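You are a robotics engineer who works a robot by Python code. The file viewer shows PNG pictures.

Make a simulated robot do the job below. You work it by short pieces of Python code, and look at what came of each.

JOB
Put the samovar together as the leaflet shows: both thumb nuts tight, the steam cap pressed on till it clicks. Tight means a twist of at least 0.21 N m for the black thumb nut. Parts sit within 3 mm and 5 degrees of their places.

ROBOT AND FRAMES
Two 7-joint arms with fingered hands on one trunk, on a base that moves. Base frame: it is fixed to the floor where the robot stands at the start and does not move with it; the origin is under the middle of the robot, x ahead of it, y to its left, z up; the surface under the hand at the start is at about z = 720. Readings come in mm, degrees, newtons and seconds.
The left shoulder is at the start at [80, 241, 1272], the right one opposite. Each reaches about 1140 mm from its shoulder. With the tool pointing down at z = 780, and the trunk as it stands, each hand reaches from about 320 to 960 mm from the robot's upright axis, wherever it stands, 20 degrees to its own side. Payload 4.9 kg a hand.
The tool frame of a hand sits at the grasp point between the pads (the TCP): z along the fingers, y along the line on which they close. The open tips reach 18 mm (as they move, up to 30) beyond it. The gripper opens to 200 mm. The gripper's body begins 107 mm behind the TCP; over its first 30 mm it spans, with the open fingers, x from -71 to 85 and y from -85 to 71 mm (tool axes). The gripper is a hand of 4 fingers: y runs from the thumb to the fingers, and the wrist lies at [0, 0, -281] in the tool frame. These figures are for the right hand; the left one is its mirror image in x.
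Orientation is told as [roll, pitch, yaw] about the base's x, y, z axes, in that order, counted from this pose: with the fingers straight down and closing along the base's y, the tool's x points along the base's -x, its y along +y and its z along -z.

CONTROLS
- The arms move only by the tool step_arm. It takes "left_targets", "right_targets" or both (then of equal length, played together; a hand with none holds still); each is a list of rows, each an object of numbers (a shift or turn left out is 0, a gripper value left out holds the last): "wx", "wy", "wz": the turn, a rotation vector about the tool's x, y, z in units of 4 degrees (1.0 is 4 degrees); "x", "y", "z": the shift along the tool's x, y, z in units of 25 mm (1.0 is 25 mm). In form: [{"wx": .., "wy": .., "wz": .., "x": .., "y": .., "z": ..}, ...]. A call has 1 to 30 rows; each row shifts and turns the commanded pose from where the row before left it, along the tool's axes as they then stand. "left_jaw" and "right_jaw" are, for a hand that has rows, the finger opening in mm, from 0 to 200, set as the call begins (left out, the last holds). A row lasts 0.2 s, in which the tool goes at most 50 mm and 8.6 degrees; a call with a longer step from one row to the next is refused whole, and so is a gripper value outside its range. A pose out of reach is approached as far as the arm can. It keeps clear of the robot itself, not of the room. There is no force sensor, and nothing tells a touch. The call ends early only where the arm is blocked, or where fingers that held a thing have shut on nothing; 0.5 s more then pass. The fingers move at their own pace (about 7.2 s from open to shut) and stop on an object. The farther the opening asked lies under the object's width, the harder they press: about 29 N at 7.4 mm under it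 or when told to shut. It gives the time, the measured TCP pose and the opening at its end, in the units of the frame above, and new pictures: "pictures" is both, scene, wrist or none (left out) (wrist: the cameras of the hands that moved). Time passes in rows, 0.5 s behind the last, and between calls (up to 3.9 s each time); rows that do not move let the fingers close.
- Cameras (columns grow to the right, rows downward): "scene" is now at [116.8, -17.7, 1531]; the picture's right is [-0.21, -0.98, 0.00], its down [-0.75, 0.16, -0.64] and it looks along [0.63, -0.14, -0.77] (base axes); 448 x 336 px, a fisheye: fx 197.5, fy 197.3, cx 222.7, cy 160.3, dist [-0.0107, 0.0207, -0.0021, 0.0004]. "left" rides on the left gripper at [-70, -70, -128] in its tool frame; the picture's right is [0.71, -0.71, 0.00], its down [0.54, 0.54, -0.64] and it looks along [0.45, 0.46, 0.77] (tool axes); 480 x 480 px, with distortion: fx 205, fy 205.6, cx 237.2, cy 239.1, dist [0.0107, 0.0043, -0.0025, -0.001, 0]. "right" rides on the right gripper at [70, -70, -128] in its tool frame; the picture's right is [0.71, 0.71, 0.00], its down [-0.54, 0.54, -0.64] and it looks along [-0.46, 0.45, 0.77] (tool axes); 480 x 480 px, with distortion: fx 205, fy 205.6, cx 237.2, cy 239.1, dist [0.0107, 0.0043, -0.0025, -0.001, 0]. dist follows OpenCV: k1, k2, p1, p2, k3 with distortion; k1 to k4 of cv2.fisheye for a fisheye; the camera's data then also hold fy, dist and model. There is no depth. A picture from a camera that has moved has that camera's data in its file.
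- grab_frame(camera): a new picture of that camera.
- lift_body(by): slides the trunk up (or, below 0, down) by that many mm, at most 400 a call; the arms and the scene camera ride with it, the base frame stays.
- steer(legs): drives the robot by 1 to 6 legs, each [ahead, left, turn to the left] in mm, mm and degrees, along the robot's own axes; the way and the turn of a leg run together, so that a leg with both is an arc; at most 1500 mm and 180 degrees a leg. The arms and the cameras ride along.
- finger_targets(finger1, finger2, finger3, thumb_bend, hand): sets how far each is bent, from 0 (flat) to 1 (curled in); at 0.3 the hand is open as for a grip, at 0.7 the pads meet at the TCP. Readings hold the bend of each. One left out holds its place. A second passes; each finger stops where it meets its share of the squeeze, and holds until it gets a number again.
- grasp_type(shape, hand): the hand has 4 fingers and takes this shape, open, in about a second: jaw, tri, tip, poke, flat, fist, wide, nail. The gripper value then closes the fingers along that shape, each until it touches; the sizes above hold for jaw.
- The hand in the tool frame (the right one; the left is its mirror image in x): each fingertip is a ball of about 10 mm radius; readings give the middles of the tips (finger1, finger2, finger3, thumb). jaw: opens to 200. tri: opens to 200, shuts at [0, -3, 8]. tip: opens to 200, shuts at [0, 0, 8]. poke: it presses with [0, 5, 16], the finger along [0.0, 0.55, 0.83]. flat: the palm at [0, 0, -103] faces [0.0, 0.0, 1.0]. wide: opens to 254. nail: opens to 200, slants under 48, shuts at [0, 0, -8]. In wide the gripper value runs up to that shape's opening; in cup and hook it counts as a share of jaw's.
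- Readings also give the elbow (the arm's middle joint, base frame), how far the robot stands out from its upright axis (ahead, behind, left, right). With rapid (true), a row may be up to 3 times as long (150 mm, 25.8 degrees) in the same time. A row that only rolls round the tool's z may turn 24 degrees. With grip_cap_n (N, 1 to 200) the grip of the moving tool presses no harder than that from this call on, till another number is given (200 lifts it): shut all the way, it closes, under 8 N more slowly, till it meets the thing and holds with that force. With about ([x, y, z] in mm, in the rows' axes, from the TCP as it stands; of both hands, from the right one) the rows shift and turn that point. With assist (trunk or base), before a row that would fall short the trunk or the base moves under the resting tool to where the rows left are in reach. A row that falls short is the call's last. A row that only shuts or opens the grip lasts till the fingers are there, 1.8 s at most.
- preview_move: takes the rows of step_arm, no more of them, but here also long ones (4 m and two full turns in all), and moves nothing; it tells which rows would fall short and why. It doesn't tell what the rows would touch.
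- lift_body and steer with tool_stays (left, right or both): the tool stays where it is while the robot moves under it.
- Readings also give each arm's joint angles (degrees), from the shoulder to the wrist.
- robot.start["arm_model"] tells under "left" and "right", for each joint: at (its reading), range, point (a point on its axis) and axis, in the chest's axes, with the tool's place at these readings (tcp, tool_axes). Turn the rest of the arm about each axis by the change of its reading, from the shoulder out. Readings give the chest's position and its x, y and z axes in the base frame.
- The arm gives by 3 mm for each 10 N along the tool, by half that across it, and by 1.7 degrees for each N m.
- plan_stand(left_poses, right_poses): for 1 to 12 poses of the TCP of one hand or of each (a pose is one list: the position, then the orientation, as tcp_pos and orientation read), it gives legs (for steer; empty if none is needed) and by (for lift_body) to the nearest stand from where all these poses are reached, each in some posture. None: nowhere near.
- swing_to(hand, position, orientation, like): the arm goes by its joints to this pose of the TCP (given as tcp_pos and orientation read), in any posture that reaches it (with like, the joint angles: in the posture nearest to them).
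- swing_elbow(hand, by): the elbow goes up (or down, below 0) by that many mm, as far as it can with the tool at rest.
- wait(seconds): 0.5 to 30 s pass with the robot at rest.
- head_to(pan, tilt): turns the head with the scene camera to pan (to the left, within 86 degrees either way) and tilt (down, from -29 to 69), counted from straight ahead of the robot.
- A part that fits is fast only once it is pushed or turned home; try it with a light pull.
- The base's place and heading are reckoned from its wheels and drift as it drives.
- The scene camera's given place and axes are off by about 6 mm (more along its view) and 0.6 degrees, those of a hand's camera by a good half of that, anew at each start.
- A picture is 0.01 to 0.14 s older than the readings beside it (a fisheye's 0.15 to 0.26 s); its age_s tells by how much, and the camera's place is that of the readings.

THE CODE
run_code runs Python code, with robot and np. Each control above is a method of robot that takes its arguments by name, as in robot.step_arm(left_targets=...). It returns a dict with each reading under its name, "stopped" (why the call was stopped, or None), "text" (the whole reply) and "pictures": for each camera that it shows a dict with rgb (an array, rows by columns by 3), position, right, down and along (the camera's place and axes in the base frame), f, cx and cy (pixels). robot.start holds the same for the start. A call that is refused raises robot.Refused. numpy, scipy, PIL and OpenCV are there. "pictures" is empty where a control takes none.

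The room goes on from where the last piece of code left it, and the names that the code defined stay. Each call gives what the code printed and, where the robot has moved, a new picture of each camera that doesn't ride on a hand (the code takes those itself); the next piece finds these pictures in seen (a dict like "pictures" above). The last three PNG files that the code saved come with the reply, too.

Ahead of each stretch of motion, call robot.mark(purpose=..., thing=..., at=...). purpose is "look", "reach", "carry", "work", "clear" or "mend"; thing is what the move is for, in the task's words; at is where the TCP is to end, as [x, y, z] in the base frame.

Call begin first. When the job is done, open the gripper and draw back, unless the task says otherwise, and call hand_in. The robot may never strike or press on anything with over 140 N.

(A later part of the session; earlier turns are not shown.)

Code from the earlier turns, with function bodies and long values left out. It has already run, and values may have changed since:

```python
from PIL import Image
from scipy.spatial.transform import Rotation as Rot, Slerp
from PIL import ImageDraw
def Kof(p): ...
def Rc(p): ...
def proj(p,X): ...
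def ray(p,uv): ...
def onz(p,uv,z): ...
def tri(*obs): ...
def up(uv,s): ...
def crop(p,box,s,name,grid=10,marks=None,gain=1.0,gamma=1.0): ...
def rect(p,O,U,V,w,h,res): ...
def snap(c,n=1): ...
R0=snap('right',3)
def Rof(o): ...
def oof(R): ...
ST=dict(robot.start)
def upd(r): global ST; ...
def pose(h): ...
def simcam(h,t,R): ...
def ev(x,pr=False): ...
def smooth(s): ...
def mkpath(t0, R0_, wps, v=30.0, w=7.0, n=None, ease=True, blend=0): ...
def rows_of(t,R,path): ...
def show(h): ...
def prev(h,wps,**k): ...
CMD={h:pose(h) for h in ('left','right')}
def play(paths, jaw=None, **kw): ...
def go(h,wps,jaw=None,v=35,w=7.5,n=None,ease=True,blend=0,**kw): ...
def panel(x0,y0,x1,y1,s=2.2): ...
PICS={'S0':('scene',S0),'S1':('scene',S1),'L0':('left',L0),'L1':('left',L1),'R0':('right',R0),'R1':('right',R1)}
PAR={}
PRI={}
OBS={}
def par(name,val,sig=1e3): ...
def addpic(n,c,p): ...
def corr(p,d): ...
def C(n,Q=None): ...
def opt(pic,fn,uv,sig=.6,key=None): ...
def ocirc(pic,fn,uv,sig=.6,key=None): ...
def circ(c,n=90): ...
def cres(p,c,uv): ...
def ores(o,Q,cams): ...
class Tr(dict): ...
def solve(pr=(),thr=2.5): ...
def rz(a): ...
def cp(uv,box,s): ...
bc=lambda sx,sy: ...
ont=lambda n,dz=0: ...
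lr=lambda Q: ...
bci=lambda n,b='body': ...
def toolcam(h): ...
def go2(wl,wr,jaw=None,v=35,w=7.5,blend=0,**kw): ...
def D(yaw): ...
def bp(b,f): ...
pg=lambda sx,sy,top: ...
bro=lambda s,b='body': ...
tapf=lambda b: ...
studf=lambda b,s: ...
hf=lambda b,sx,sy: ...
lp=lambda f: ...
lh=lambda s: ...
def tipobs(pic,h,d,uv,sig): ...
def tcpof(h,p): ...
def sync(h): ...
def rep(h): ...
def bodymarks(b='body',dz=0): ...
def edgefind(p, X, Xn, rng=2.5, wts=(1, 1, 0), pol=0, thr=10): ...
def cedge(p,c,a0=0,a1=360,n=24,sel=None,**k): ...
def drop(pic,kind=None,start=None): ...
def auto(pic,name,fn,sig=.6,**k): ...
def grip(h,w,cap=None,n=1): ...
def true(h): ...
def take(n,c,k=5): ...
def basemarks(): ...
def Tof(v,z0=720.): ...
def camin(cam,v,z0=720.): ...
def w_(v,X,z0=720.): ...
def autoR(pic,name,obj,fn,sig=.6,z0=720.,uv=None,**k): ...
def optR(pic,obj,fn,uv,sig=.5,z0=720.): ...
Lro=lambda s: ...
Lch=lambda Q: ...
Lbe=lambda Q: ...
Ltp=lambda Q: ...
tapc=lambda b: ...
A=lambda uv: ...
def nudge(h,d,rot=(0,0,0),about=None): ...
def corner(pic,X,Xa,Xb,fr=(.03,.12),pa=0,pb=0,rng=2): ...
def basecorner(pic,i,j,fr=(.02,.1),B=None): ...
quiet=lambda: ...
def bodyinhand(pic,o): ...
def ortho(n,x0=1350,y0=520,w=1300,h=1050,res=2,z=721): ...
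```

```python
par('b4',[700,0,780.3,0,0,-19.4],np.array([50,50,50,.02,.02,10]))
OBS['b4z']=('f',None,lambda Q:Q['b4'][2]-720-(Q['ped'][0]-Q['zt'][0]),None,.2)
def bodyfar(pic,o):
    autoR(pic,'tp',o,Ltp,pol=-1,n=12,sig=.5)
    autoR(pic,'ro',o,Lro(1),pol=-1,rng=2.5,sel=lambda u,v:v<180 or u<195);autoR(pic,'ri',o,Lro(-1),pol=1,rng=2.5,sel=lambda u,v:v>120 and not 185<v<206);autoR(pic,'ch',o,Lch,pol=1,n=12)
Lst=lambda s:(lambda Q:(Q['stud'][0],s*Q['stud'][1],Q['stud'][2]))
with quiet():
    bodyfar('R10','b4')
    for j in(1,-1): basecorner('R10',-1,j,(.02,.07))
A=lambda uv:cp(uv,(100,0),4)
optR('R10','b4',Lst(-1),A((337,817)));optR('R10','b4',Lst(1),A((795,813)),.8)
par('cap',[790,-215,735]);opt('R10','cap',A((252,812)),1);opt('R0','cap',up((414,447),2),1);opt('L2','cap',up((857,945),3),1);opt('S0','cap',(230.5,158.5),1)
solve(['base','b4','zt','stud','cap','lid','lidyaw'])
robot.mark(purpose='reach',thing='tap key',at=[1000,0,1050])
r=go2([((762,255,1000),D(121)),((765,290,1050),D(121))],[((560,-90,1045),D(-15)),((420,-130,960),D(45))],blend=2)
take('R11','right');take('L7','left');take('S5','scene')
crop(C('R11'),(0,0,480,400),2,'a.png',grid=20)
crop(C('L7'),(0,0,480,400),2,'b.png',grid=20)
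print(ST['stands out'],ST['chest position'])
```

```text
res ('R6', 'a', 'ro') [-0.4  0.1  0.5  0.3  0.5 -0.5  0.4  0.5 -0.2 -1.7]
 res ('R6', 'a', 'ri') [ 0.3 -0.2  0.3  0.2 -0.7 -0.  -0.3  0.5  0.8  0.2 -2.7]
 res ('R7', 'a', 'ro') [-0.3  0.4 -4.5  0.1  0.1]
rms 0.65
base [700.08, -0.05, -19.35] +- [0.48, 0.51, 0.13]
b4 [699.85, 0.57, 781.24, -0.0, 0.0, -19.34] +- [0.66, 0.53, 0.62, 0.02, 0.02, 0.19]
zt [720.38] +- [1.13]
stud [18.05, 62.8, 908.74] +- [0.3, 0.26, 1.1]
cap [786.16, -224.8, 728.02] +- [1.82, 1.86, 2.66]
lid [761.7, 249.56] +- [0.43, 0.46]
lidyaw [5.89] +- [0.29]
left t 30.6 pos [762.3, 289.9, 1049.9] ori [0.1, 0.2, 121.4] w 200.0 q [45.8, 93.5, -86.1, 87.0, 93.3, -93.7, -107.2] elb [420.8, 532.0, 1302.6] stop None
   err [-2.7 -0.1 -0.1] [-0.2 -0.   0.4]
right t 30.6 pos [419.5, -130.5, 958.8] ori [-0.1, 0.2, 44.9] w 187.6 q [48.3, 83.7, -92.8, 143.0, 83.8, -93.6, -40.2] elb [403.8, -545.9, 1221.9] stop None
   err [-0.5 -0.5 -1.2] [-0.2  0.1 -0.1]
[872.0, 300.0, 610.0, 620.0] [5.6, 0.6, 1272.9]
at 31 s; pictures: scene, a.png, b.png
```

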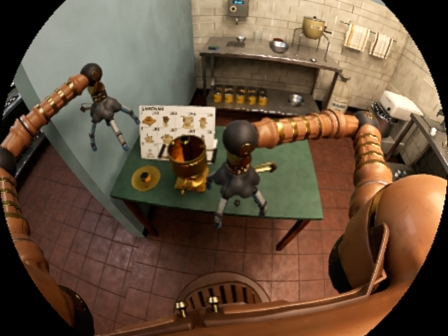

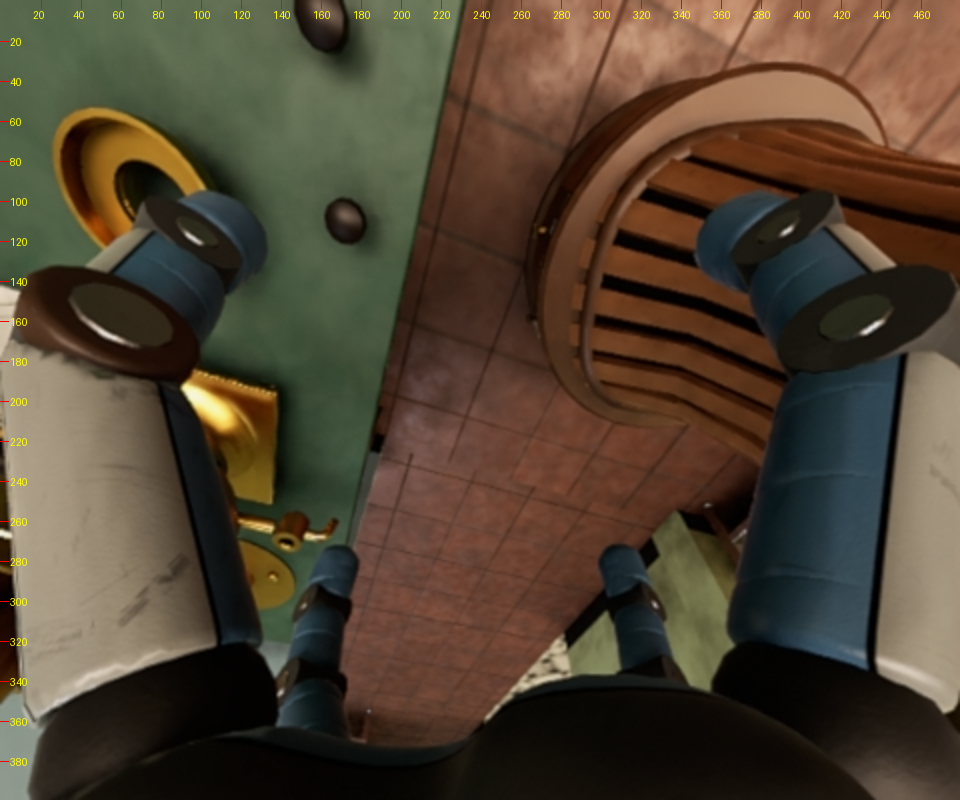

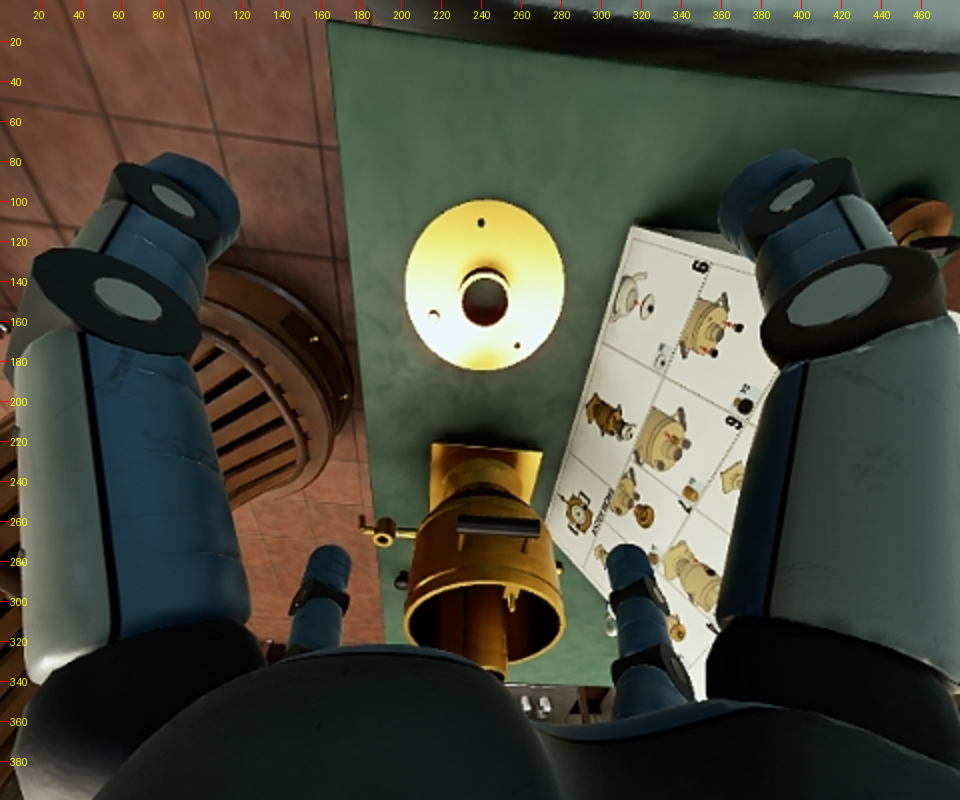

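```python
crop(C('L7'),(420,80,480,150),14,'a.png',grid=5,gamma=.6)
NL=lambda X:np.array(X,float)@rz(-18.7)
XY=lambda v:rz(-18.7)@np.array(v,float)
for uv,z in [((459,112),735),((459,112),750),((468,122),770),((468,122),790)]: X=onz(C('L7'),uv,z);print(X,NL(X))
for n,X in [('tc',np.r_[PAR['tc'],720]),('tc2',np.r_[PAR['tc2'],720]),('BL',np.r_[PAR['lBL'],720]),('BR',np.r_[PAR['lBR'],720]),('TL',PAR['lTL']),('wall',onz(C('S0'),up((435,712),3),0)),('wall2',onz(C('S0'),up((570,312),3),0)),('foot',onz(C('R0'),(179.3,266),722)),('potlid',onz(C('R0'),(174,284.5),728))]: print(n,NL(X))
print(NL(onz(C('L7'),[(164,10),(300,31),(470,47),(176,180)],720)))
print(NL(onz(C('L7'),[(370,30),(420,35),(470,38)],0)))
X=onz(C('L7'),(468,122),780)
print(robot.plan_stand(left_poses=[list(X)+[0,0,90],[585,41,890,0,0,90],[762,250,745,0,0,121]])['text'])
```

```text
[1162.4  214.8  735. ] [1032.2  576.1  735. ]
[1149.5  220.5  750. ] [1018.2  577.4  750. ]
[1153.9  207.2  770. ] [1026.6  566.2  770. ]
[1135.7  215.8  790. ] [1006.6  568.5  790. ]
tc [507.3 658.4 720. ]
tc2 [1089.4 -439.3  720. ]
BL [773.7 555.9 720. ]
BR [772.  133.6 720. ]
TL [925.  556.8 984.4]
wall [512.8 704.3   0. ]
wall2 [2415.9  708.6    0. ]
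foot [966.6 134.7 722. ]
potlid [1025.2  189.8  728. ]
[[507.2 658.7 720. ]
 [714.9 656.5 720. ]
 [991.3 657.8 720. ]
 [495.6 393.9 720. ]]
[[1143.6  748.5    0. ]
 [1350.6  748.5    0. ]
 [1555.   751.7    0. ]]
legs: [[450.0, 150.0, 0.0]]
by: 0.0
at 31 s; pictures: scene, a.png
```

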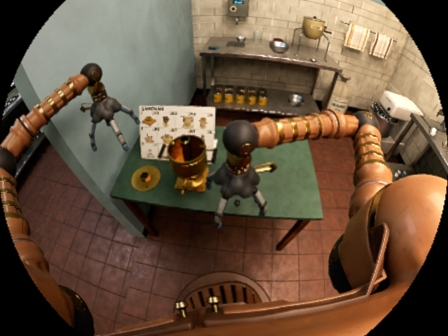

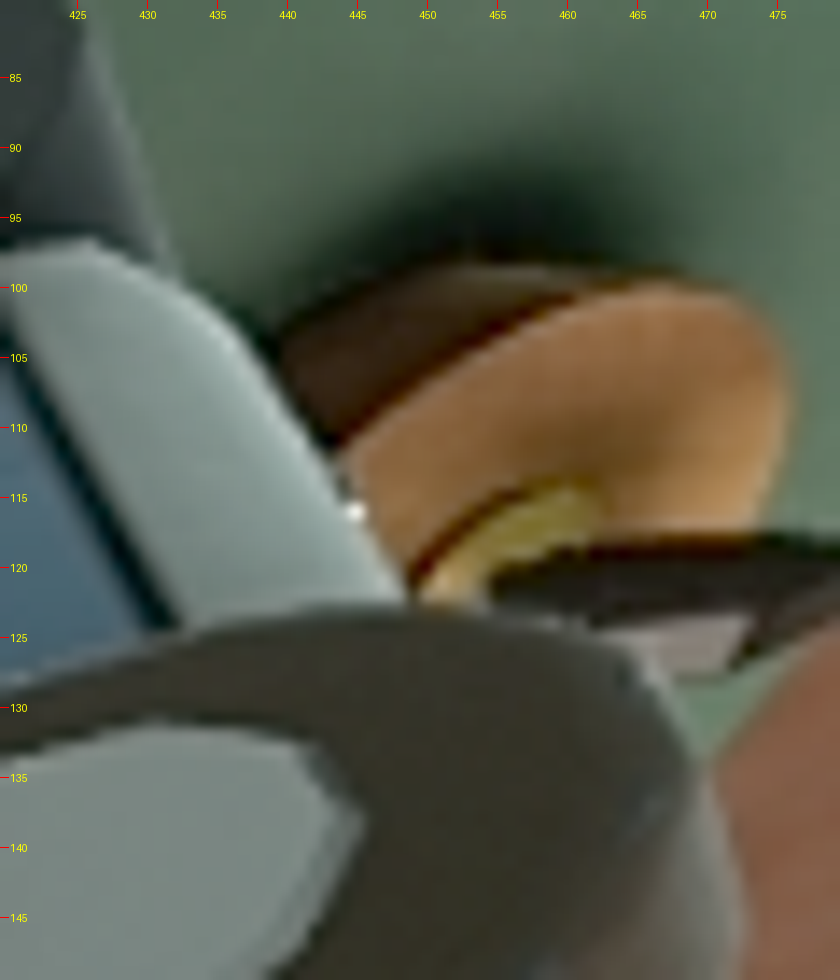

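```python
def vline(obs):
    A=[];b=[]
    for n,uv in obs:
        c=C(n);v=ray(c,uv);m=np.array([-v[1],v[0]])/np.hypot(v[0],v[1]);A.append(m);b.append(m@c['position'][:2])
    x=np.linalg.lstsq(np.array(A),np.array(b),rcond=None)[0];return x,np.array(A)@x-b
x,e=vline([('L0',up((398,402),2)),('L0',up((364,530),2)),('S0',up((62,195),3)),('S0',up((320,570),3))]);print(NL(np.r_[x,0]),e)
c=C('R11')
for uv in [(445,75),(479,81),(345,212),(378,233)]:
    v=ray(c,uv);t=-(c['position'][:2]@v[:2])/(v[:2]@v[:2]);X=c['position']+t*v;print(uv,np.hypot(*X[:2]),X[2])
AM=robot.start['arm_model']
def fk(h,q):
    m=AM[h];R=np.eye(3);t=np.zeros(3);pts=[];axs=[]
    for i in range(7):
        p=np.array(m['point'][i]);a=np.array(m['axis'][i]);a=a/np.linalg.norm(a)
        pts.append(R@p+t);axs.append(R@a)
        M=Rot.from_rotvec(a*np.radians(q[i]-m['at'][i])).as_matrix();t=t+R@(p-M@p);R=R@M
    return R@np.array(m['tcp'])+t,R@np.array(m['tool_axes']).T,np.array(pts),np.array(axs)
def chest(): return np.array(ST['chest position']),np.array(ST['chest axes']).T
def simarm(h,path,q=None,ch=None,pr=True,every=1):
    q=np.array(ST[h+'_joint angles'] if q is None else q,float);cp_,cR=ch or chest();rg=np.array(AM[h]['range']);out=[]
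    for k,(t,R) in enumerate(path):
        tl=cR.T@(t-cp_);Rl=cR.T@R
        for it in range(12):
            p,Rr,pts,axs=fk(h,q);e=np.r_[(tl-p)/300,Rot.from_matrix(Rl@Rr.T).as_rotvec()]
            J=np.vstack([np.cross(axs,p-pts).T/300,axs.T]);dq=J.T@np.linalg.solve(J@J.T+1e-4*np.eye(6),e)
            q=np.clip(q+np.degrees(dq)*.6,rg[:,0],rg[:,1])
        el=cp_+cR@pts[3];out.append((q.copy(),el))
        if pr and (k%every==0 or k==len(path)-1): print(NL(t),'q',q.round(),'elbow nl',NL(el).round(),'err',round(np.linalg.norm(e[:3])*300,1))
    return out
for h in('left','right'):
    p,R,pts,_=fk(h,ST[h+'_joint angles']);cp_,cR=chest();print(cp_+cR@p,ST[h+'_tcp_pos'],cp_+cR@pts[3],ST[h+'_elbow'])
ch=(XY((222,60,1273)),rz(-18.7))
path=mkpath(XY((977,350,1050)),D(102),[(XY((1040,565,1030)),D(70)),(XY((1025,565,780)),D(70))])
o=simarm('left',path,ch=ch,every=2)
```

```text
[510.7 682.3   0. ] [  1.   -0.4 -14.8  14.7]
(445, 75) 208.3717555617833 533.3934584363237
(479, 81) 201.2650081688901 612.8388845241607
(345, 212) 142.98980068079015 566.2713865817267
(378, 233) 113.26306474280821 687.2003817733441
[ 757.3  290.2 1054.1] [762.3, 289.9, 1049.9] [ 420.   533.  1302.9] [420.8, 532.0, 1302.6]
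[ 414.2 -131.2  961.2] [419.5, -130.5, 958.8] [ 405.8 -544.2 1222.4] [403.8, -545.9, 1221.9]
[ 979.9  359.8 1049.1] q [  46.   93.  -87.   85.   93.  -94. -111.] elbow nl [ 637.  592. 1301.] err 0.0
[ 994.3  408.9 1044.5] q [  47.   93.  -87.   81.   92.  -94. -124.] elbow nl [ 628.  602. 1297.] err 0.0
[1010.7  465.  1039.3] q [  49.   92.  -87.   75.   92.  -93. -140.] elbow nl [ 622.  609. 1294.] err 0.0
[1027.1  521.1 1034.1] q [  49.   92.  -88.   67.   91.  -93. -157.] elbow nl [ 622.  609. 1291.] err 0.0
[1039.2  565.  1017.3] q [  48.   91.  -88.   59.   90.  -92. -170.] elbow nl [ 626.  605. 1283.] err 0.0
[1035.7  565.   958.7] q [  48.   87.  -90.   60.   88.  -88. -170.] elbow nl [ 623.  608. 1252.] err 0.0
[1032.2  565.   900.1] q [  48.   83.  -92.   60.   86.  -85. -170.] elbow nl [ 621.  606. 1221.] err 0.0
[1028.7  565.   841.5] q [  48.   80.  -94.   58.   83.  -81. -171.] elbow nl [ 621.  600. 1191.] err 0.0
[1025.6  565.   790.3] q [  47.   76.  -96.   55.   82.  -78. -172.] elbow nl [ 622.  590. 1165.] err 0.0
[1025.  565.  780.] q [  47.   76.  -96.   54.   82.  -77. -172.] elbow nl [ 623.  587. 1159.] err 0.0
at 31 s; pictures: none, as the robot has not moved
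```

```python
def wallm(l): return np.array([XY((511,l,z)) for z in range(0,1600,40)]+[XY((n,l,0)) for n in range(511,2600,40)])
ms=[wallm(680),wallm(705),wallm(735)]
crop(C('S0'),(0,40,215,260),5,'a.png',grid=20,marks=ms)
crop(C('R11'),(100,200,220,380),6,'b.png',marks=ms,gamma=.7)
crop(C('L0'),(40,0,260,330),3,'c.png',marks=ms,grid=20)
```

```text
at 31 s; pictures: a.png, b.png, c.png
```

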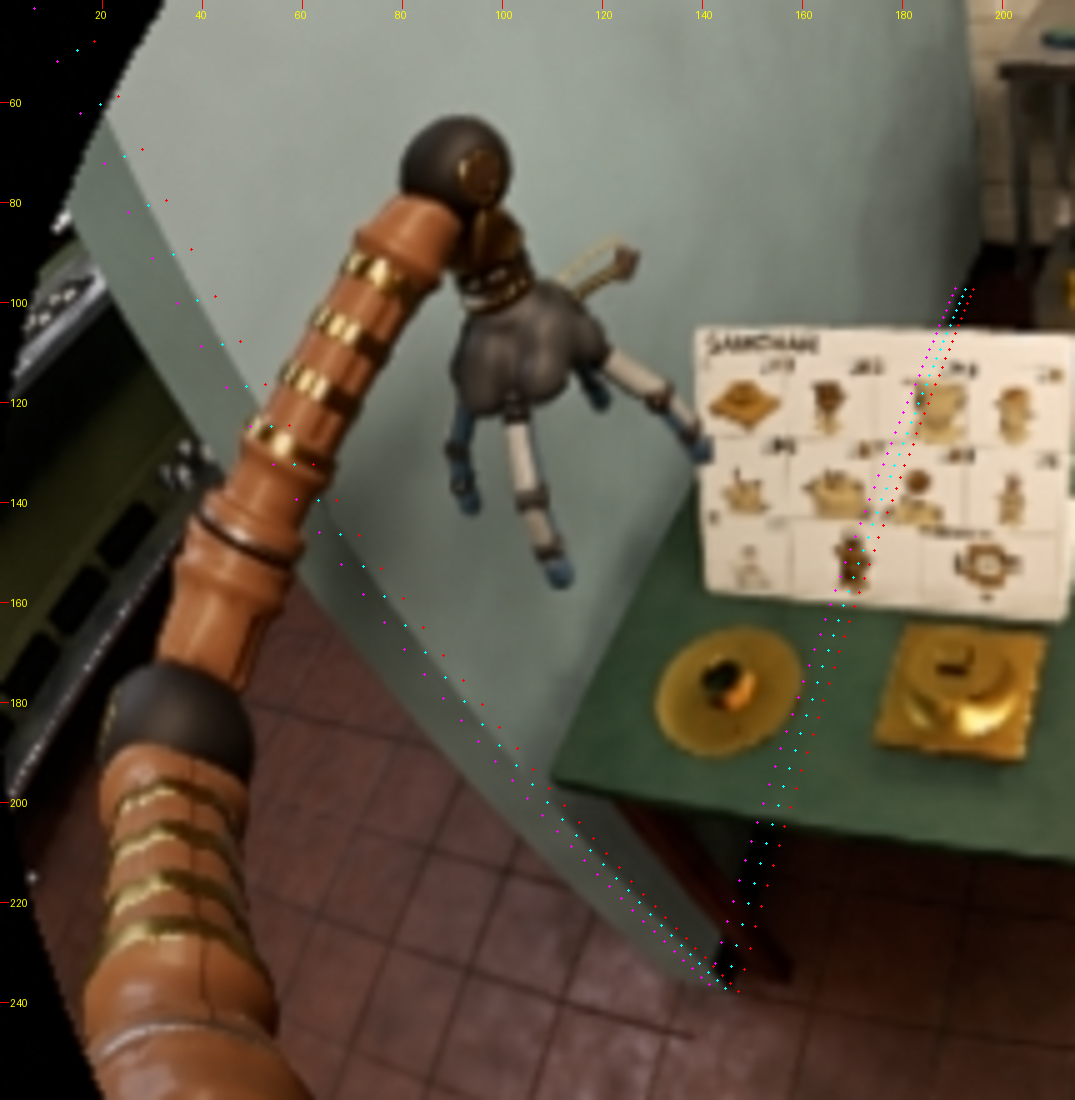

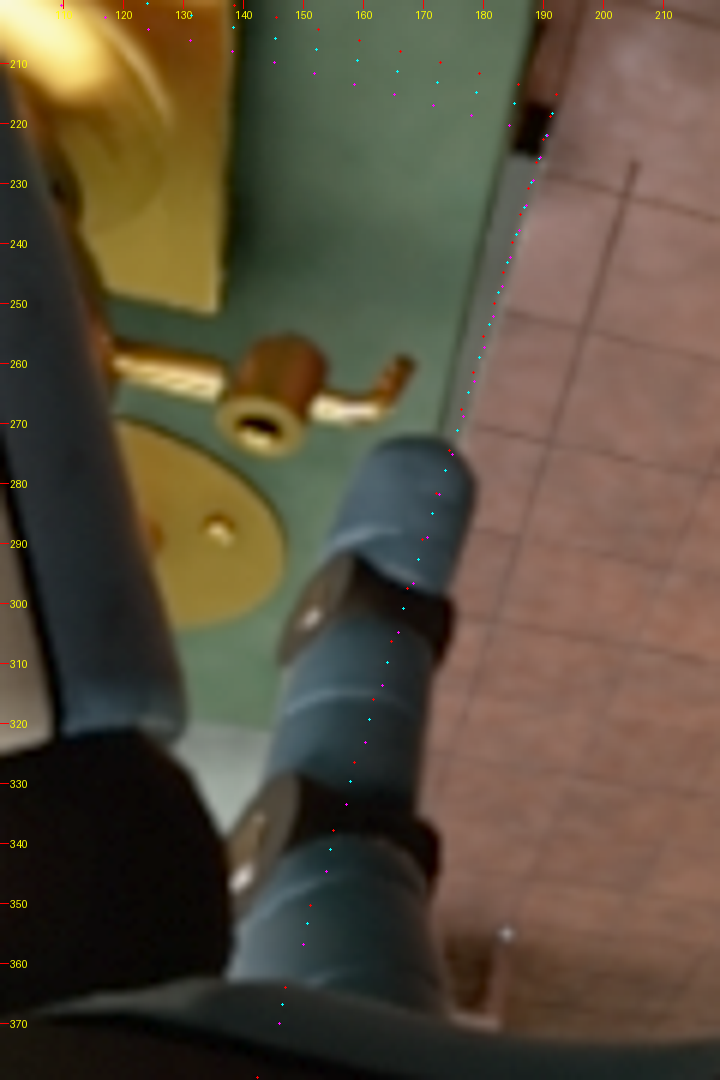

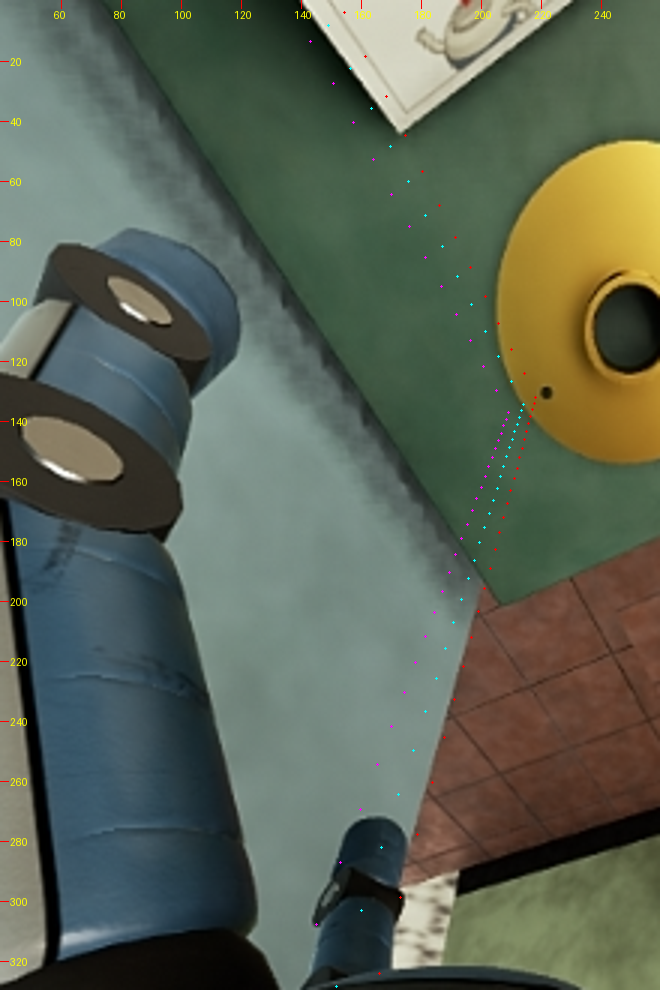

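```python
# register pre-drive views of the small parts
par('nutA',[517,-180,740]);par('nutB',[506,-275,740]);par('crown',[640,-185,760,46])
opt('R11','nutA',up((345.5,220.5),2),.7);opt('R0','nutA',up((649,303),2),.7);opt('S0','nutA',(236.5,202.5),.7);opt('L7','nutA',up((403,582),2),1.5)
opt('R11','nutB',up((320,17),2),1.5);opt('R0','nutB',up((594,203),2),.7);opt('S0','nutB',(256.7,199.5),.7)
robot.mark(purpose='reach',thing='tap key',at=[1152,207,780])
r=upd(robot.swing_elbow(hand='left',by=160));show('left');print(ST['stands out'])
if ST['stands out'][2]<570:
    r=upd(robot.steer(legs=[[226,24,-18.8]]));print(r['text'])
    for h in('left','right'): sync(h);print(NL(CMD[h][0]),NL(ST[h+'_elbow']))
    take('R12','right');take('L8','left');take('S6','scene')
    crop(C('R12'),(0,0,480,400),2,'a.png',grid=20,marks=basemarks())
    crop(C('L8'),(0,0,480,400),2,'b.png',grid=20,marks=basemarks())
```

```text
left t 32.4 pos [763.7, 288.6, 1049.4] ori [0.1, 0.1, 121.4] w 200.0 q [40.5, 118.4, -117.0, 86.9, 122.3, -67.7, -115.6] elb [409.5, 473.4, 1469.6] stop None
[872.0, 300.0, 567.0, 620.0]
time_s: 34.7
left_tcp_pos: [1040.9, 28.6, 1051.6]
left_orientation: [0.0, 0.2, 103.4]
left_gripper_width: 200.0
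left_shape: jaw
left_bend: [0.3, 0.3, 0.3, 0.3]
left_fingertips: [[-109.5, -0.3, 7.7], [0.1, 109.9, 8.1], [109.8, 0.4, 7.7], [0.0, -109.3, 7.8]]
left_joint angles: [40.6, 118.4, -116.9, 87.1, 122.2, -67.8, -115.5]
left_elbow: [766.6, 313.3, 1471.9]
right_tcp_pos: [584.0, -267.7, 959.4]
right_orientation: [-0.3, 0.3, 27.1]
right_gripper_width: 187.6
right_shape: jaw
right_bend: [0.33, 0.33, 0.33, 0.33]
right_fingertips: [[103.0, -0.2, 7.2], [-0.2, 103.4, 9.1], [-102.6, 0.5, 8.2], [-0.8, -102.8, 9.2]]
right_joint angles: [48.2, 83.7, -92.8, 143.1, 83.8, -93.6, -40.1]
right_elbow: [450.0, -655.4, 1225.6]
trunk travel left (down, up): [-290.0, 550.0]
robot x, y, heading: [228.2, -15.3, -18.0]
stands out: [870.0, 300.0, 569.0, 620.0]
chest position: [233.4, -13.9, 1272.3]
chest axes: [[0.9516, -0.3075, -0.0037], [0.3075, 0.9516, -0.0004], [0.0036, -0.0008, 1.0]]
head pan, tilt: [-12.3, 49.6]
[ 977.1  360.2 1052. ] [ 625.7  542.5 1471.9]
[639.5 -65.8 959.5] [ 636.4 -476.5 1225.6]
at 35 s; pictures: scene, a.png, b.png
```

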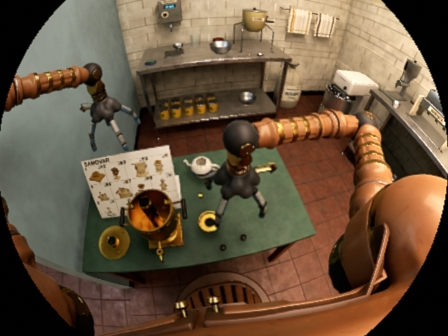

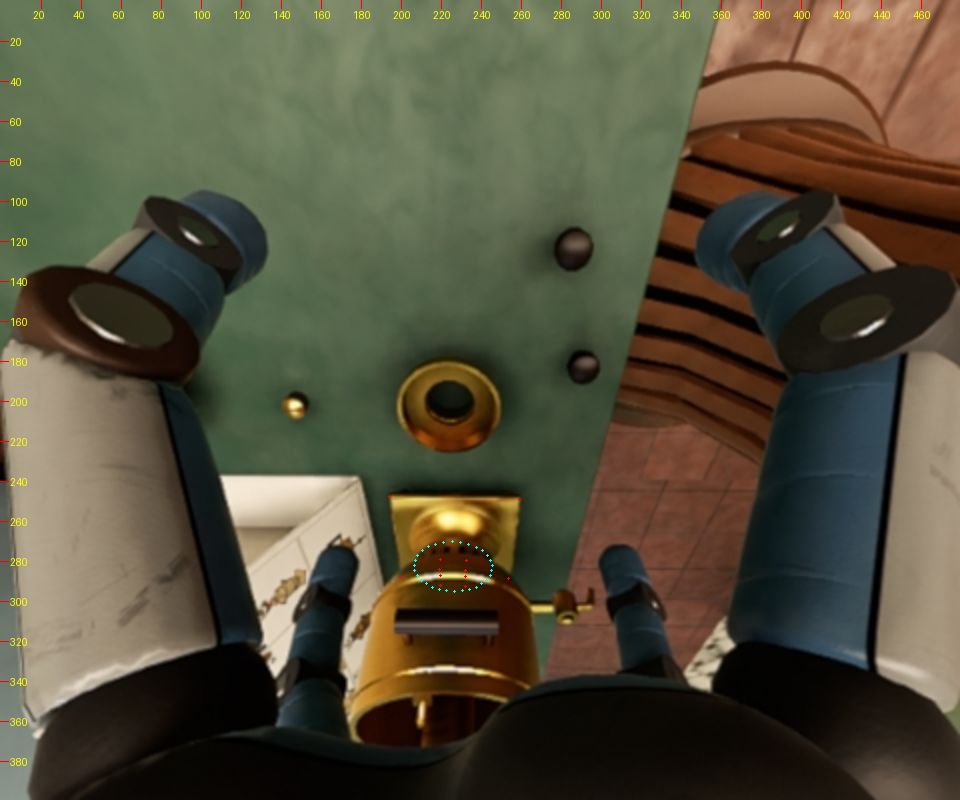

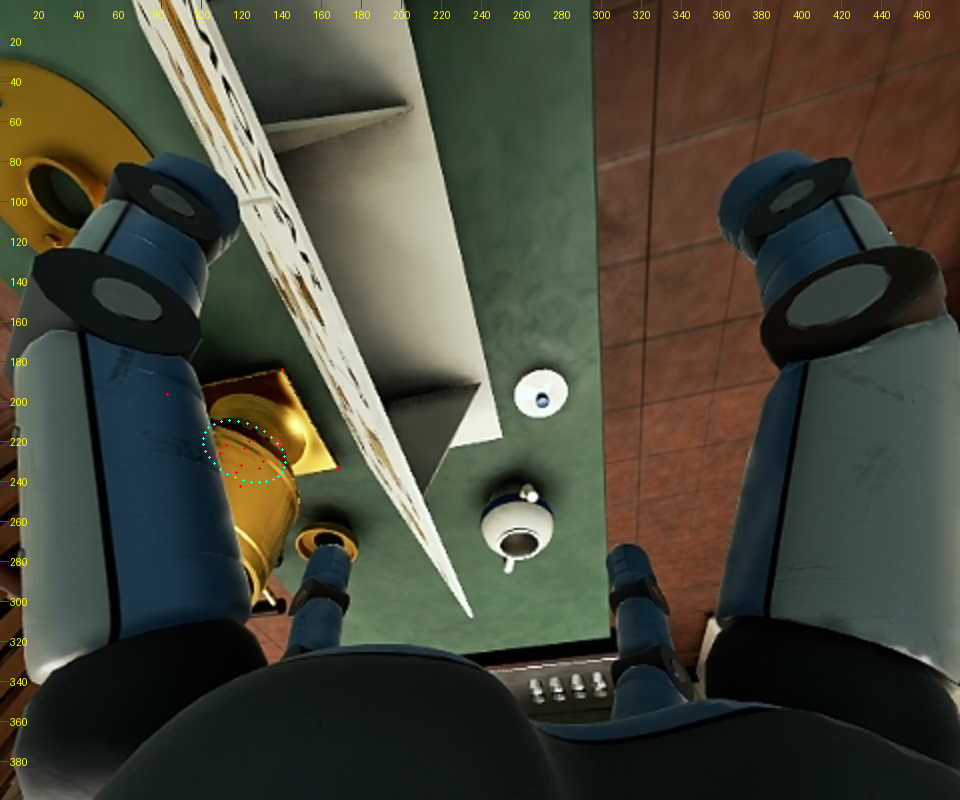

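```python
OLD=set(PICS)-{'R12','L8','S6'}
par('drift',[0,0,0],np.array([5,5,.5]))
def C(n,Q=None):
    Q=Q or PAR;c,p=PICS[n];q=corr(p,Q['cam_'+c]+Q['pic_'+n])
    if n in OLD:
        d=Q['drift'];M=rz(d[2]);o=np.array([700,0,0.]);q['position']=M@(q['position']-o)+o+np.r_[d[:2],0]
        for k in('right','down','along'): q[k]=M@q[k]
    return q
for k in [('R6','a','ro'),('R6','a','ri'),('R7','a','ro')]:
    o=OBS[k];e=ores(o,PAR,{});OBS[k]=(o[0],o[1],o[2],o[3][np.abs(e)<2.5],o[4])
par('lfoot',XY((966,135,0))[:2]);par('lTR',XY((925,135,985)))
opt('R0',ont('lfoot',2),(179.3,266));opt('L8',ont('lfoot',2),up((502,437),2))
opt('L8','lTR',up((472,617),2),1);opt('S0','lTR',(215.2,106.3))
opt('R12',ont('lBR',2),up((358,476),2),.8)
opt('R12','nutA',up((583.5,367),2),.7);opt('R12','nutB',up((573.5,249),2),.7);opt('R12','cap',up((296,405),2),1)
basecorner('L8',1,1);basecorner('L8',1,-1)
basecorner('L7',-1,1);basecorner('L7',1,1)
auto('L7','lr',lr,pol=-1,n=16);auto('L8','lr',lr,pol=-1,n=36,sel=lambda u,v:v<70)
opt('L7',lh(1),up((481,222.5),2),.5);opt('L7',lh(-1),up((517.5,345.5),2),.5);opt('L7',ont('lBL',2),up((633,226),2));opt('L7',ont('tc'),up((328,20),2))
A=lambda uv:cp(uv,(100,200),6)
optR('R11','b4',lambda Q:Ltp(Q)[:3],A((260,427)),.6);opt('R11',bc(-1,1),A((218,314)))
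crf=lambda Q:Q['crown']
ocirc('R12',crf,up([(449,362),(397,408),(450,452),(501,407)],2),1);ocirc('R0',crf,up([(541,352),(488,396),(533,438),(586,393)],2),1)
solve(['drift','base','b4','lTR','nutA','nutB','cap','crown','btap','cam_left','cam_right','zt'])
print(NL(PAR['lTR']),NL(PAR['lTL']))
def tilt(az,ang): # wrist leans toward world azimuth az
    a=np.radians(az);return Rot.from_rotvec(np.radians(ang)*np.array([-np.sin(a),np.cos(a),0])).as_matrix()
yk=270+45-18.7
wps=[(XY((1000,450,1050)),D(200)),(XY((1020,560,1030)),tilt(251.3,12)@D(yk)),(XY((1025,565,860)),None),(XY((1025,565,775)),None)]
o=simarm('left',mkpath(*CMD['left'],wps,w=8),every=3)
prev('left',wps,v=50,w=14)
```

```text
L8 1 1 [140.4 183.6] [-0.4 -0.8]
L8 1 -1 [168.2 233.4] [-0.2 -0.6]
L7 -1 1 [215.6 221.2] [ 0.5 -0.1]
L7 1 1 [270.9 225.6] [ 0.1 -0.1]
L7 lr 16 [-0.2 -0.2  0.1  0.3  0.4  0.1  0.3  0.4  0.  -0.1  0.  -0.2  0.1 -0.4 -0.4 -0.5]
L8 lr 6 [1.2 1.2 1.4 1.3 1.4 1.2]
rms 0.53
drift [0.0, 0.0, 0.0] +- [5.0, 5.0, 0.5]
base [699.99, 0.43, -19.35] +- [0.41, 0.44, 0.12]
b4 [699.73, 0.85, 781.28, 0.0, 0.0, -19.41] +- [0.59, 0.51, 0.58, 0.02, 0.02, 0.18]
lTR [917.51, -167.57, 984.28] +- [2.32, 2.78, 2.48]
nutA [513.19, -180.94, 740.46] +- [0.79, 1.0, 2.46]
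nutB [506.21, -275.87, 738.89] +- [0.82, 0.84, 2.94]
cap [785.3, -223.26, 729.37] +- [1.58, 1.38, 2.34]
crown [636.95, -188.14, 760.87, 46.68] +- [15.42, 31.33, 60.01, 8.25]
btap [121.64, 783.8] +- [0.43, 1.55]
cam_left [-1.56, 2.87, 3.4, 0.2, -0.06, -0.08] +- [0.54, 0.71, 0.78, 0.09, 0.09, 0.09]
cam_right [-2.51, -0.76, 2.5, -0.05, -0.1, 0.01] +- [0.42, 0.65, 0.8, 0.08, 0.08, 0.08]
zt [721.01] +- [1.05]
[922.8 135.4 984.3] [928.  559.  982.6]
[ 977.8  362.8 1052. ] q [  40.  118. -118.   86.  123.  -68. -114.] elbow nl [ 626.  540. 1466.] err 0.0
[ 982.9  382.9 1051.5] q [  40.  119. -121.   84.  126.  -66.  -96.] elbow nl [ 623.  536. 1474.] err 0.0
[ 988.5  404.9 1051. ] q [  39.  121. -125.   82.  129.  -65.  -76.] elbow nl [ 622.  532. 1481.] err 0.0
[ 994.1  426.8 1050.5] q [  38.  122. -129.   80.  133.  -64.  -57.] elbow nl [ 622.  526. 1487.] err 0.0
[ 999.7  448.8 1050. ] q [  37.  123. -134.   78.  137.  -63.  -38.] elbow nl [ 624.  520. 1491.] err 0.0
[1004.6  475.4 1045.4] q [  36.  124. -139.   78.  138.  -59.  -16.] elbow nl [ 624.  513. 1497.] err 6.7
[1009.5  502.2 1040.5] q [  34.  124. -143.   78.  137.  -58.    6.] elbow nl [ 628.  508. 1495.] err 12.5
[1014.4  529.  1035.6] q [  32.  124. -147.   75.  137.  -58.   29.] elbow nl [ 635.  499. 1494.] err 7.5
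[1019.2  555.9 1030.8] q [  32.  122. -147.   71.  135.  -61.   51.] elbow nl [ 642.  500. 1481.] err 1.8
[1022.2  562.2  955.1] q [  32.  115. -147.   69.  129.  -58.   58.] elbow nl [ 660.  512. 1433.] err 1.0
[1024.8  564.8  866.6] q [  31.  107. -147.   66.  124.  -55.   60.] elbow nl [ 678.  519. 1369.] err 1.1
[1025.   565.   785.3] q [  31.   98. -147.   60.  120.  -52.   61.] elbow nl [ 690.  518. 1304.] err 0.7
[1025.  565.  775.] q [  30.   97. -147.   59.  120.  -52.   61.] elbow nl [ 691.  517. 1295.] err 0.3
21 every row is in reach
left fingertips at the last pose, as now bent (base frame): [[1204.0, 111.0, 749.0], [1252.0, 255.0, 782.0], [1105.0, 305.0, 782.0], [1056.0, 161.0, 750.0]]
at 35 s; pictures: scene
```

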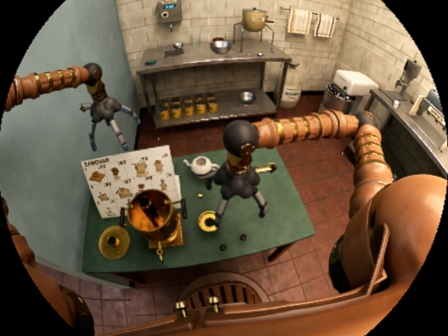

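```python
del PAR['drift'],PRI['drift'];par('cam_drift',[0,0,0],np.array([5,5,.5]))
def C(n,Q=None):
    Q=Q or PAR;c,p=PICS[n];q=corr(p,Q['cam_'+c]+Q['pic_'+n])
    if n in OLD:
        d=Q['cam_drift'];M=rz(d[2]);o=np.array([700,0,0.]);q['position']=M@(q['position']-o)+o+np.r_[d[:2],0]
        for k in('right','down','along'): q[k]=M@q[k]
    return q
r=go('left',[(XY((1015,490,1045)),D(222))],jaw=70,w=8.2);print(NL(ST['left_elbow']),ST['stands out'])
take('L9','left')
crop(C('L9'),(0,0,480,400),3,'b.png',grid=20,marks=[[XY((1025,565,775))]])
```

```text
left t 38.6 pos [1119.9, 139.0, 1043.2] ori [-0.3, 0.0, -138.0] w 69.4 q [46.2, 109.6, -111.7, 73.2, 115.5, -76.4, -10.1] elb [769.6, 358.4, 1410.5] stop None
   err [ 1.4  0.3 -1.8] [0.2 0.2 0. ]
[ 614.1  586.2 1410.5] [888.0, 300.0, 612.0, 619.0]
at 39 s; pictures: scene, b.png
```

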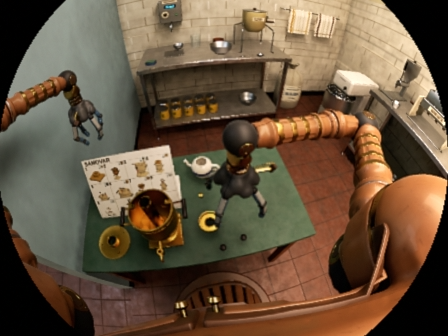

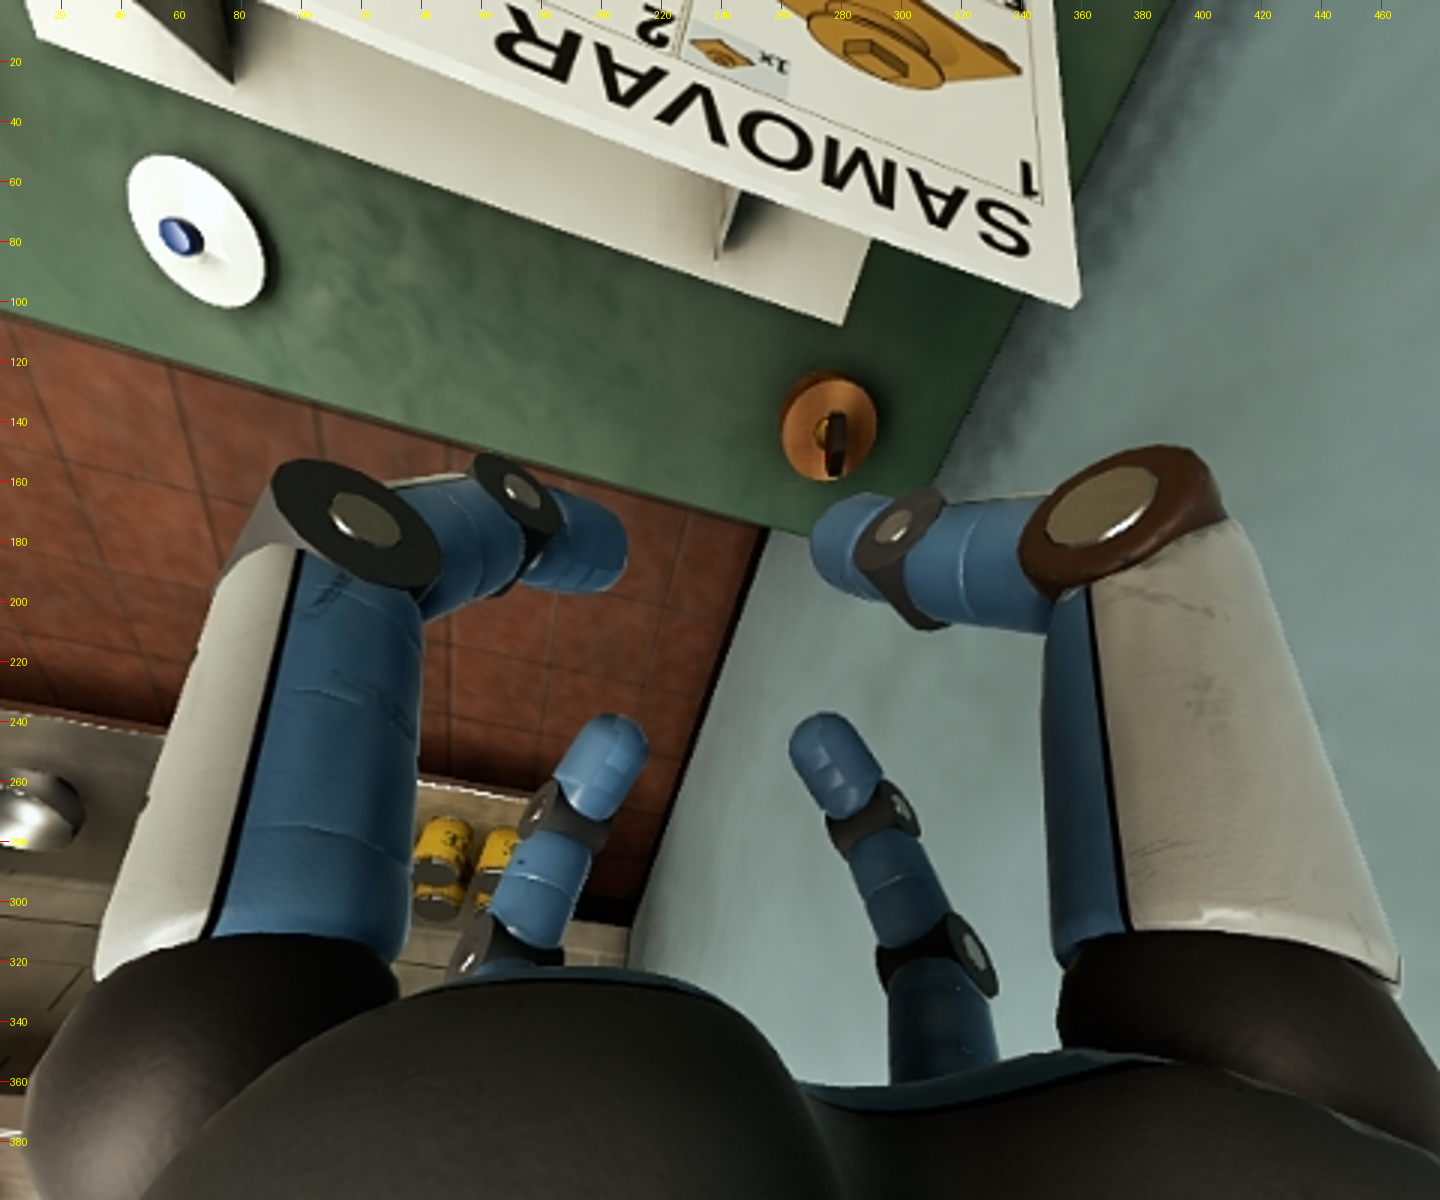

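```python
crop(C('L9'),(250,115,302,167),18,'a.png',grid=5,gamma=.6)
A=lambda uv:up(uv,3)
print(NL(onz(C('L9'),A([(762,528),(640,900)]),0)),NL(onz(C('L9'),A([(1175,0),(935,480)]),721)))
par('hold',[1160,210,742,28])
ocirc('L9',lambda Q:Q['hold'],A([(829,379),(782,430),(828,481),(877,428)]),.7)
ocirc('L7',lambda Q:Q['hold'],cp([(340,445),(500,335),(660,282),(760,320),(790,400),(765,510)],(420,80),14),.7)
par('plid',XY((1025,190,0))[:2]);par('plidr',[728,31]);par('plidk',[748])
plr=lambda Q:np.r_[Q['plid'],Q['plidr']];plk=lambda Q:np.r_[Q['plid'],Q['plidk']]
ocirc('L9',plr,A([(163,155),(127,200),(230,307),(266,258),(225,187),(165,275)]),.8)
ocirc('L8',plr,up([(543,369),(514,394),(540,417),(568,392)],2),.8)
opt('L9',plk,A((181,236)),.6);opt('L8',plk,up((542.5,400),2),.6)
par('lfootL',XY((966,557,0))[:2]);opt('L9',ont('lfootL',2),A((842,326)));opt('L9',ont('lfoot',2),A((35,39)),1);opt('L9','lTL',A((1081,297)),1.5)
solve(['cam_drift','hold','plid','plidr','plidk','lTL'])
print(NL(np.r_[PAR['hold'][:3]]),NL(PAR['lTL']),NL(plk(PAR)))
```

```text
[[1374.8  696.8    0. ]
 [2686.7  714.5    0. ]] [[ 802.9  660.7  721. ]
 [1031.6  661.9  721. ]]
rms 0.51
cam_drift [-0.98, 1.21, 0.44] +- [0.84, 0.81, 0.14]
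hold [1143.75, 212.46, 749.4, 30.59] +- [1.56, 1.09, 2.8, 0.57]
plid [1030.74, -141.85] +- [0.96, 5.93]
plidr [731.61, 32.44] +- [9.78, 0.83]
plidk [746.35] +- [9.59]
lTL [1049.86, 233.95, 985.38] +- [1.24, 1.4, 1.8]
[1015.3  567.9  749.4] [919.4 558.2 985.4] [1021.8  196.1  746.3]
at 39 s; pictures: a.png
```

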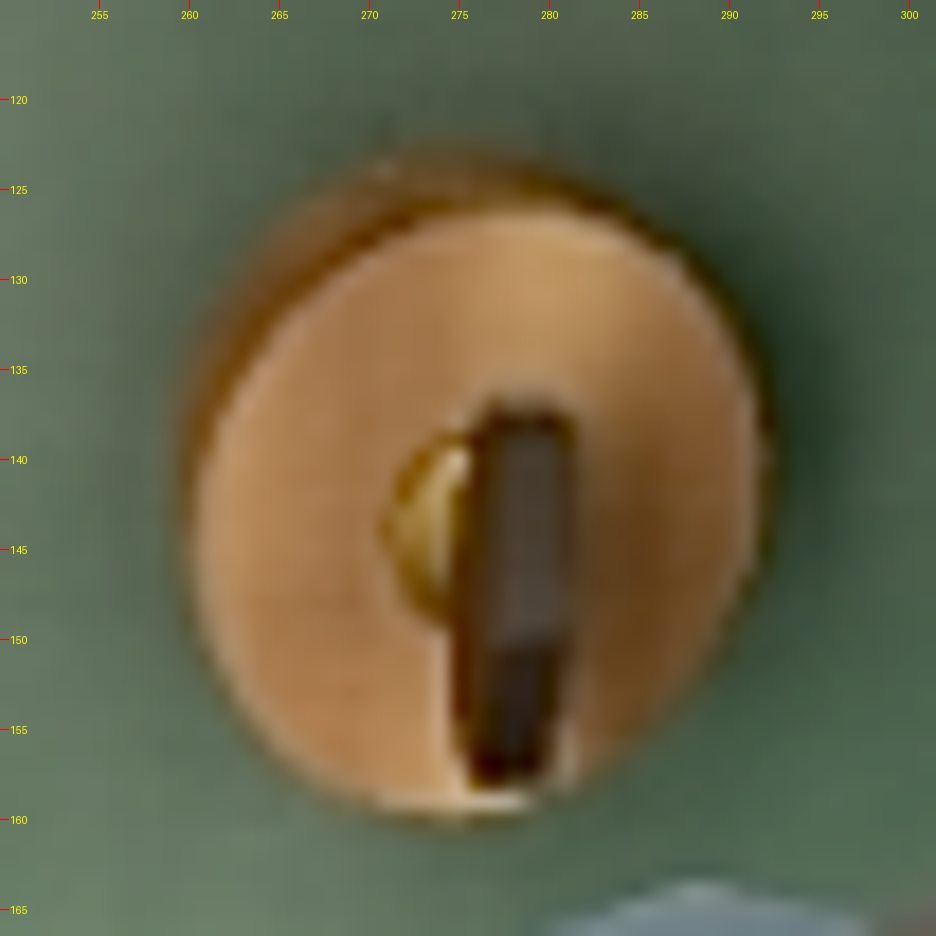

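```python
A=lambda uv:cp(uv,(250,115),18)
e=onz(C('L9'),A([(526,410),(513,785)]),778);d=e[1]-e[0];kaz=np.degrees(np.arctan2(d[1],d[0]));print(e,np.linalg.norm(d),kaz)
r=upd(robot.steer(legs=[[0,-60,0]]));print(ST['robot x, y, heading'],ST['stopped'])
for h in('left','right'): sync(h);print(NL(CMD[h][0]),NL(ST[h+'_elbow']))
OLD2=set(PICS);par('cam_drift2',[0,0,0],np.array([2,2,.3]))
DR=[(OLD,'cam_drift'),(OLD2,'cam_drift2')]
def C(n,Q=None):
    Q=Q or PAR;c,p=PICS[n];q=corr(p,Q['cam_'+c]+Q['pic_'+n])
    for S_,dn in DR:
        if n in S_:
            d=Q[dn];M=rz(d[2]);o=np.array([700,0,0.]);q['position']=M@(q['position']-o)+o+np.r_[d[:2],0]
            for k in('right','down','along'): q[k]=M@q[k]
    return q
take('L10','left');take('R13','right')
RK=tilt(kaz-90,12)@D(kaz-90+45)
prev('left',[((1147,205,1020),RK),((1146,212,860),None),((1144,212,780),None)],v=40,w=8)
crop(C('R13'),(0,0,480,400),2,'a.png',grid=20,marks=basemarks())
crop(C('L10'),(200,60,400,200),5,'b.png',grid=20,marks=[circ(PAR['hold'],30)])
```

```text
[[1125.3  211.8  778. ]
 [1161.2  213.3  778. ]] 35.880303363346826 2.3372780477474873
[208.7, -71.7, -17.9] None
[1018.2  427.  1044.7] [ 617.1  526.1 1408.3]
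[ 642.5 -127.4  957.9] [ 634.2 -541.6 1220.9]
21 every row is in reach
left fingertips at the last pose, as now bent (base frame): [[1177.0, 185.0, 766.0], [1175.0, 246.0, 779.0], [1113.0, 244.0, 779.0], [1114.0, 182.0, 766.0]]
at 40 s; pictures: scene, a.png, b.png
```

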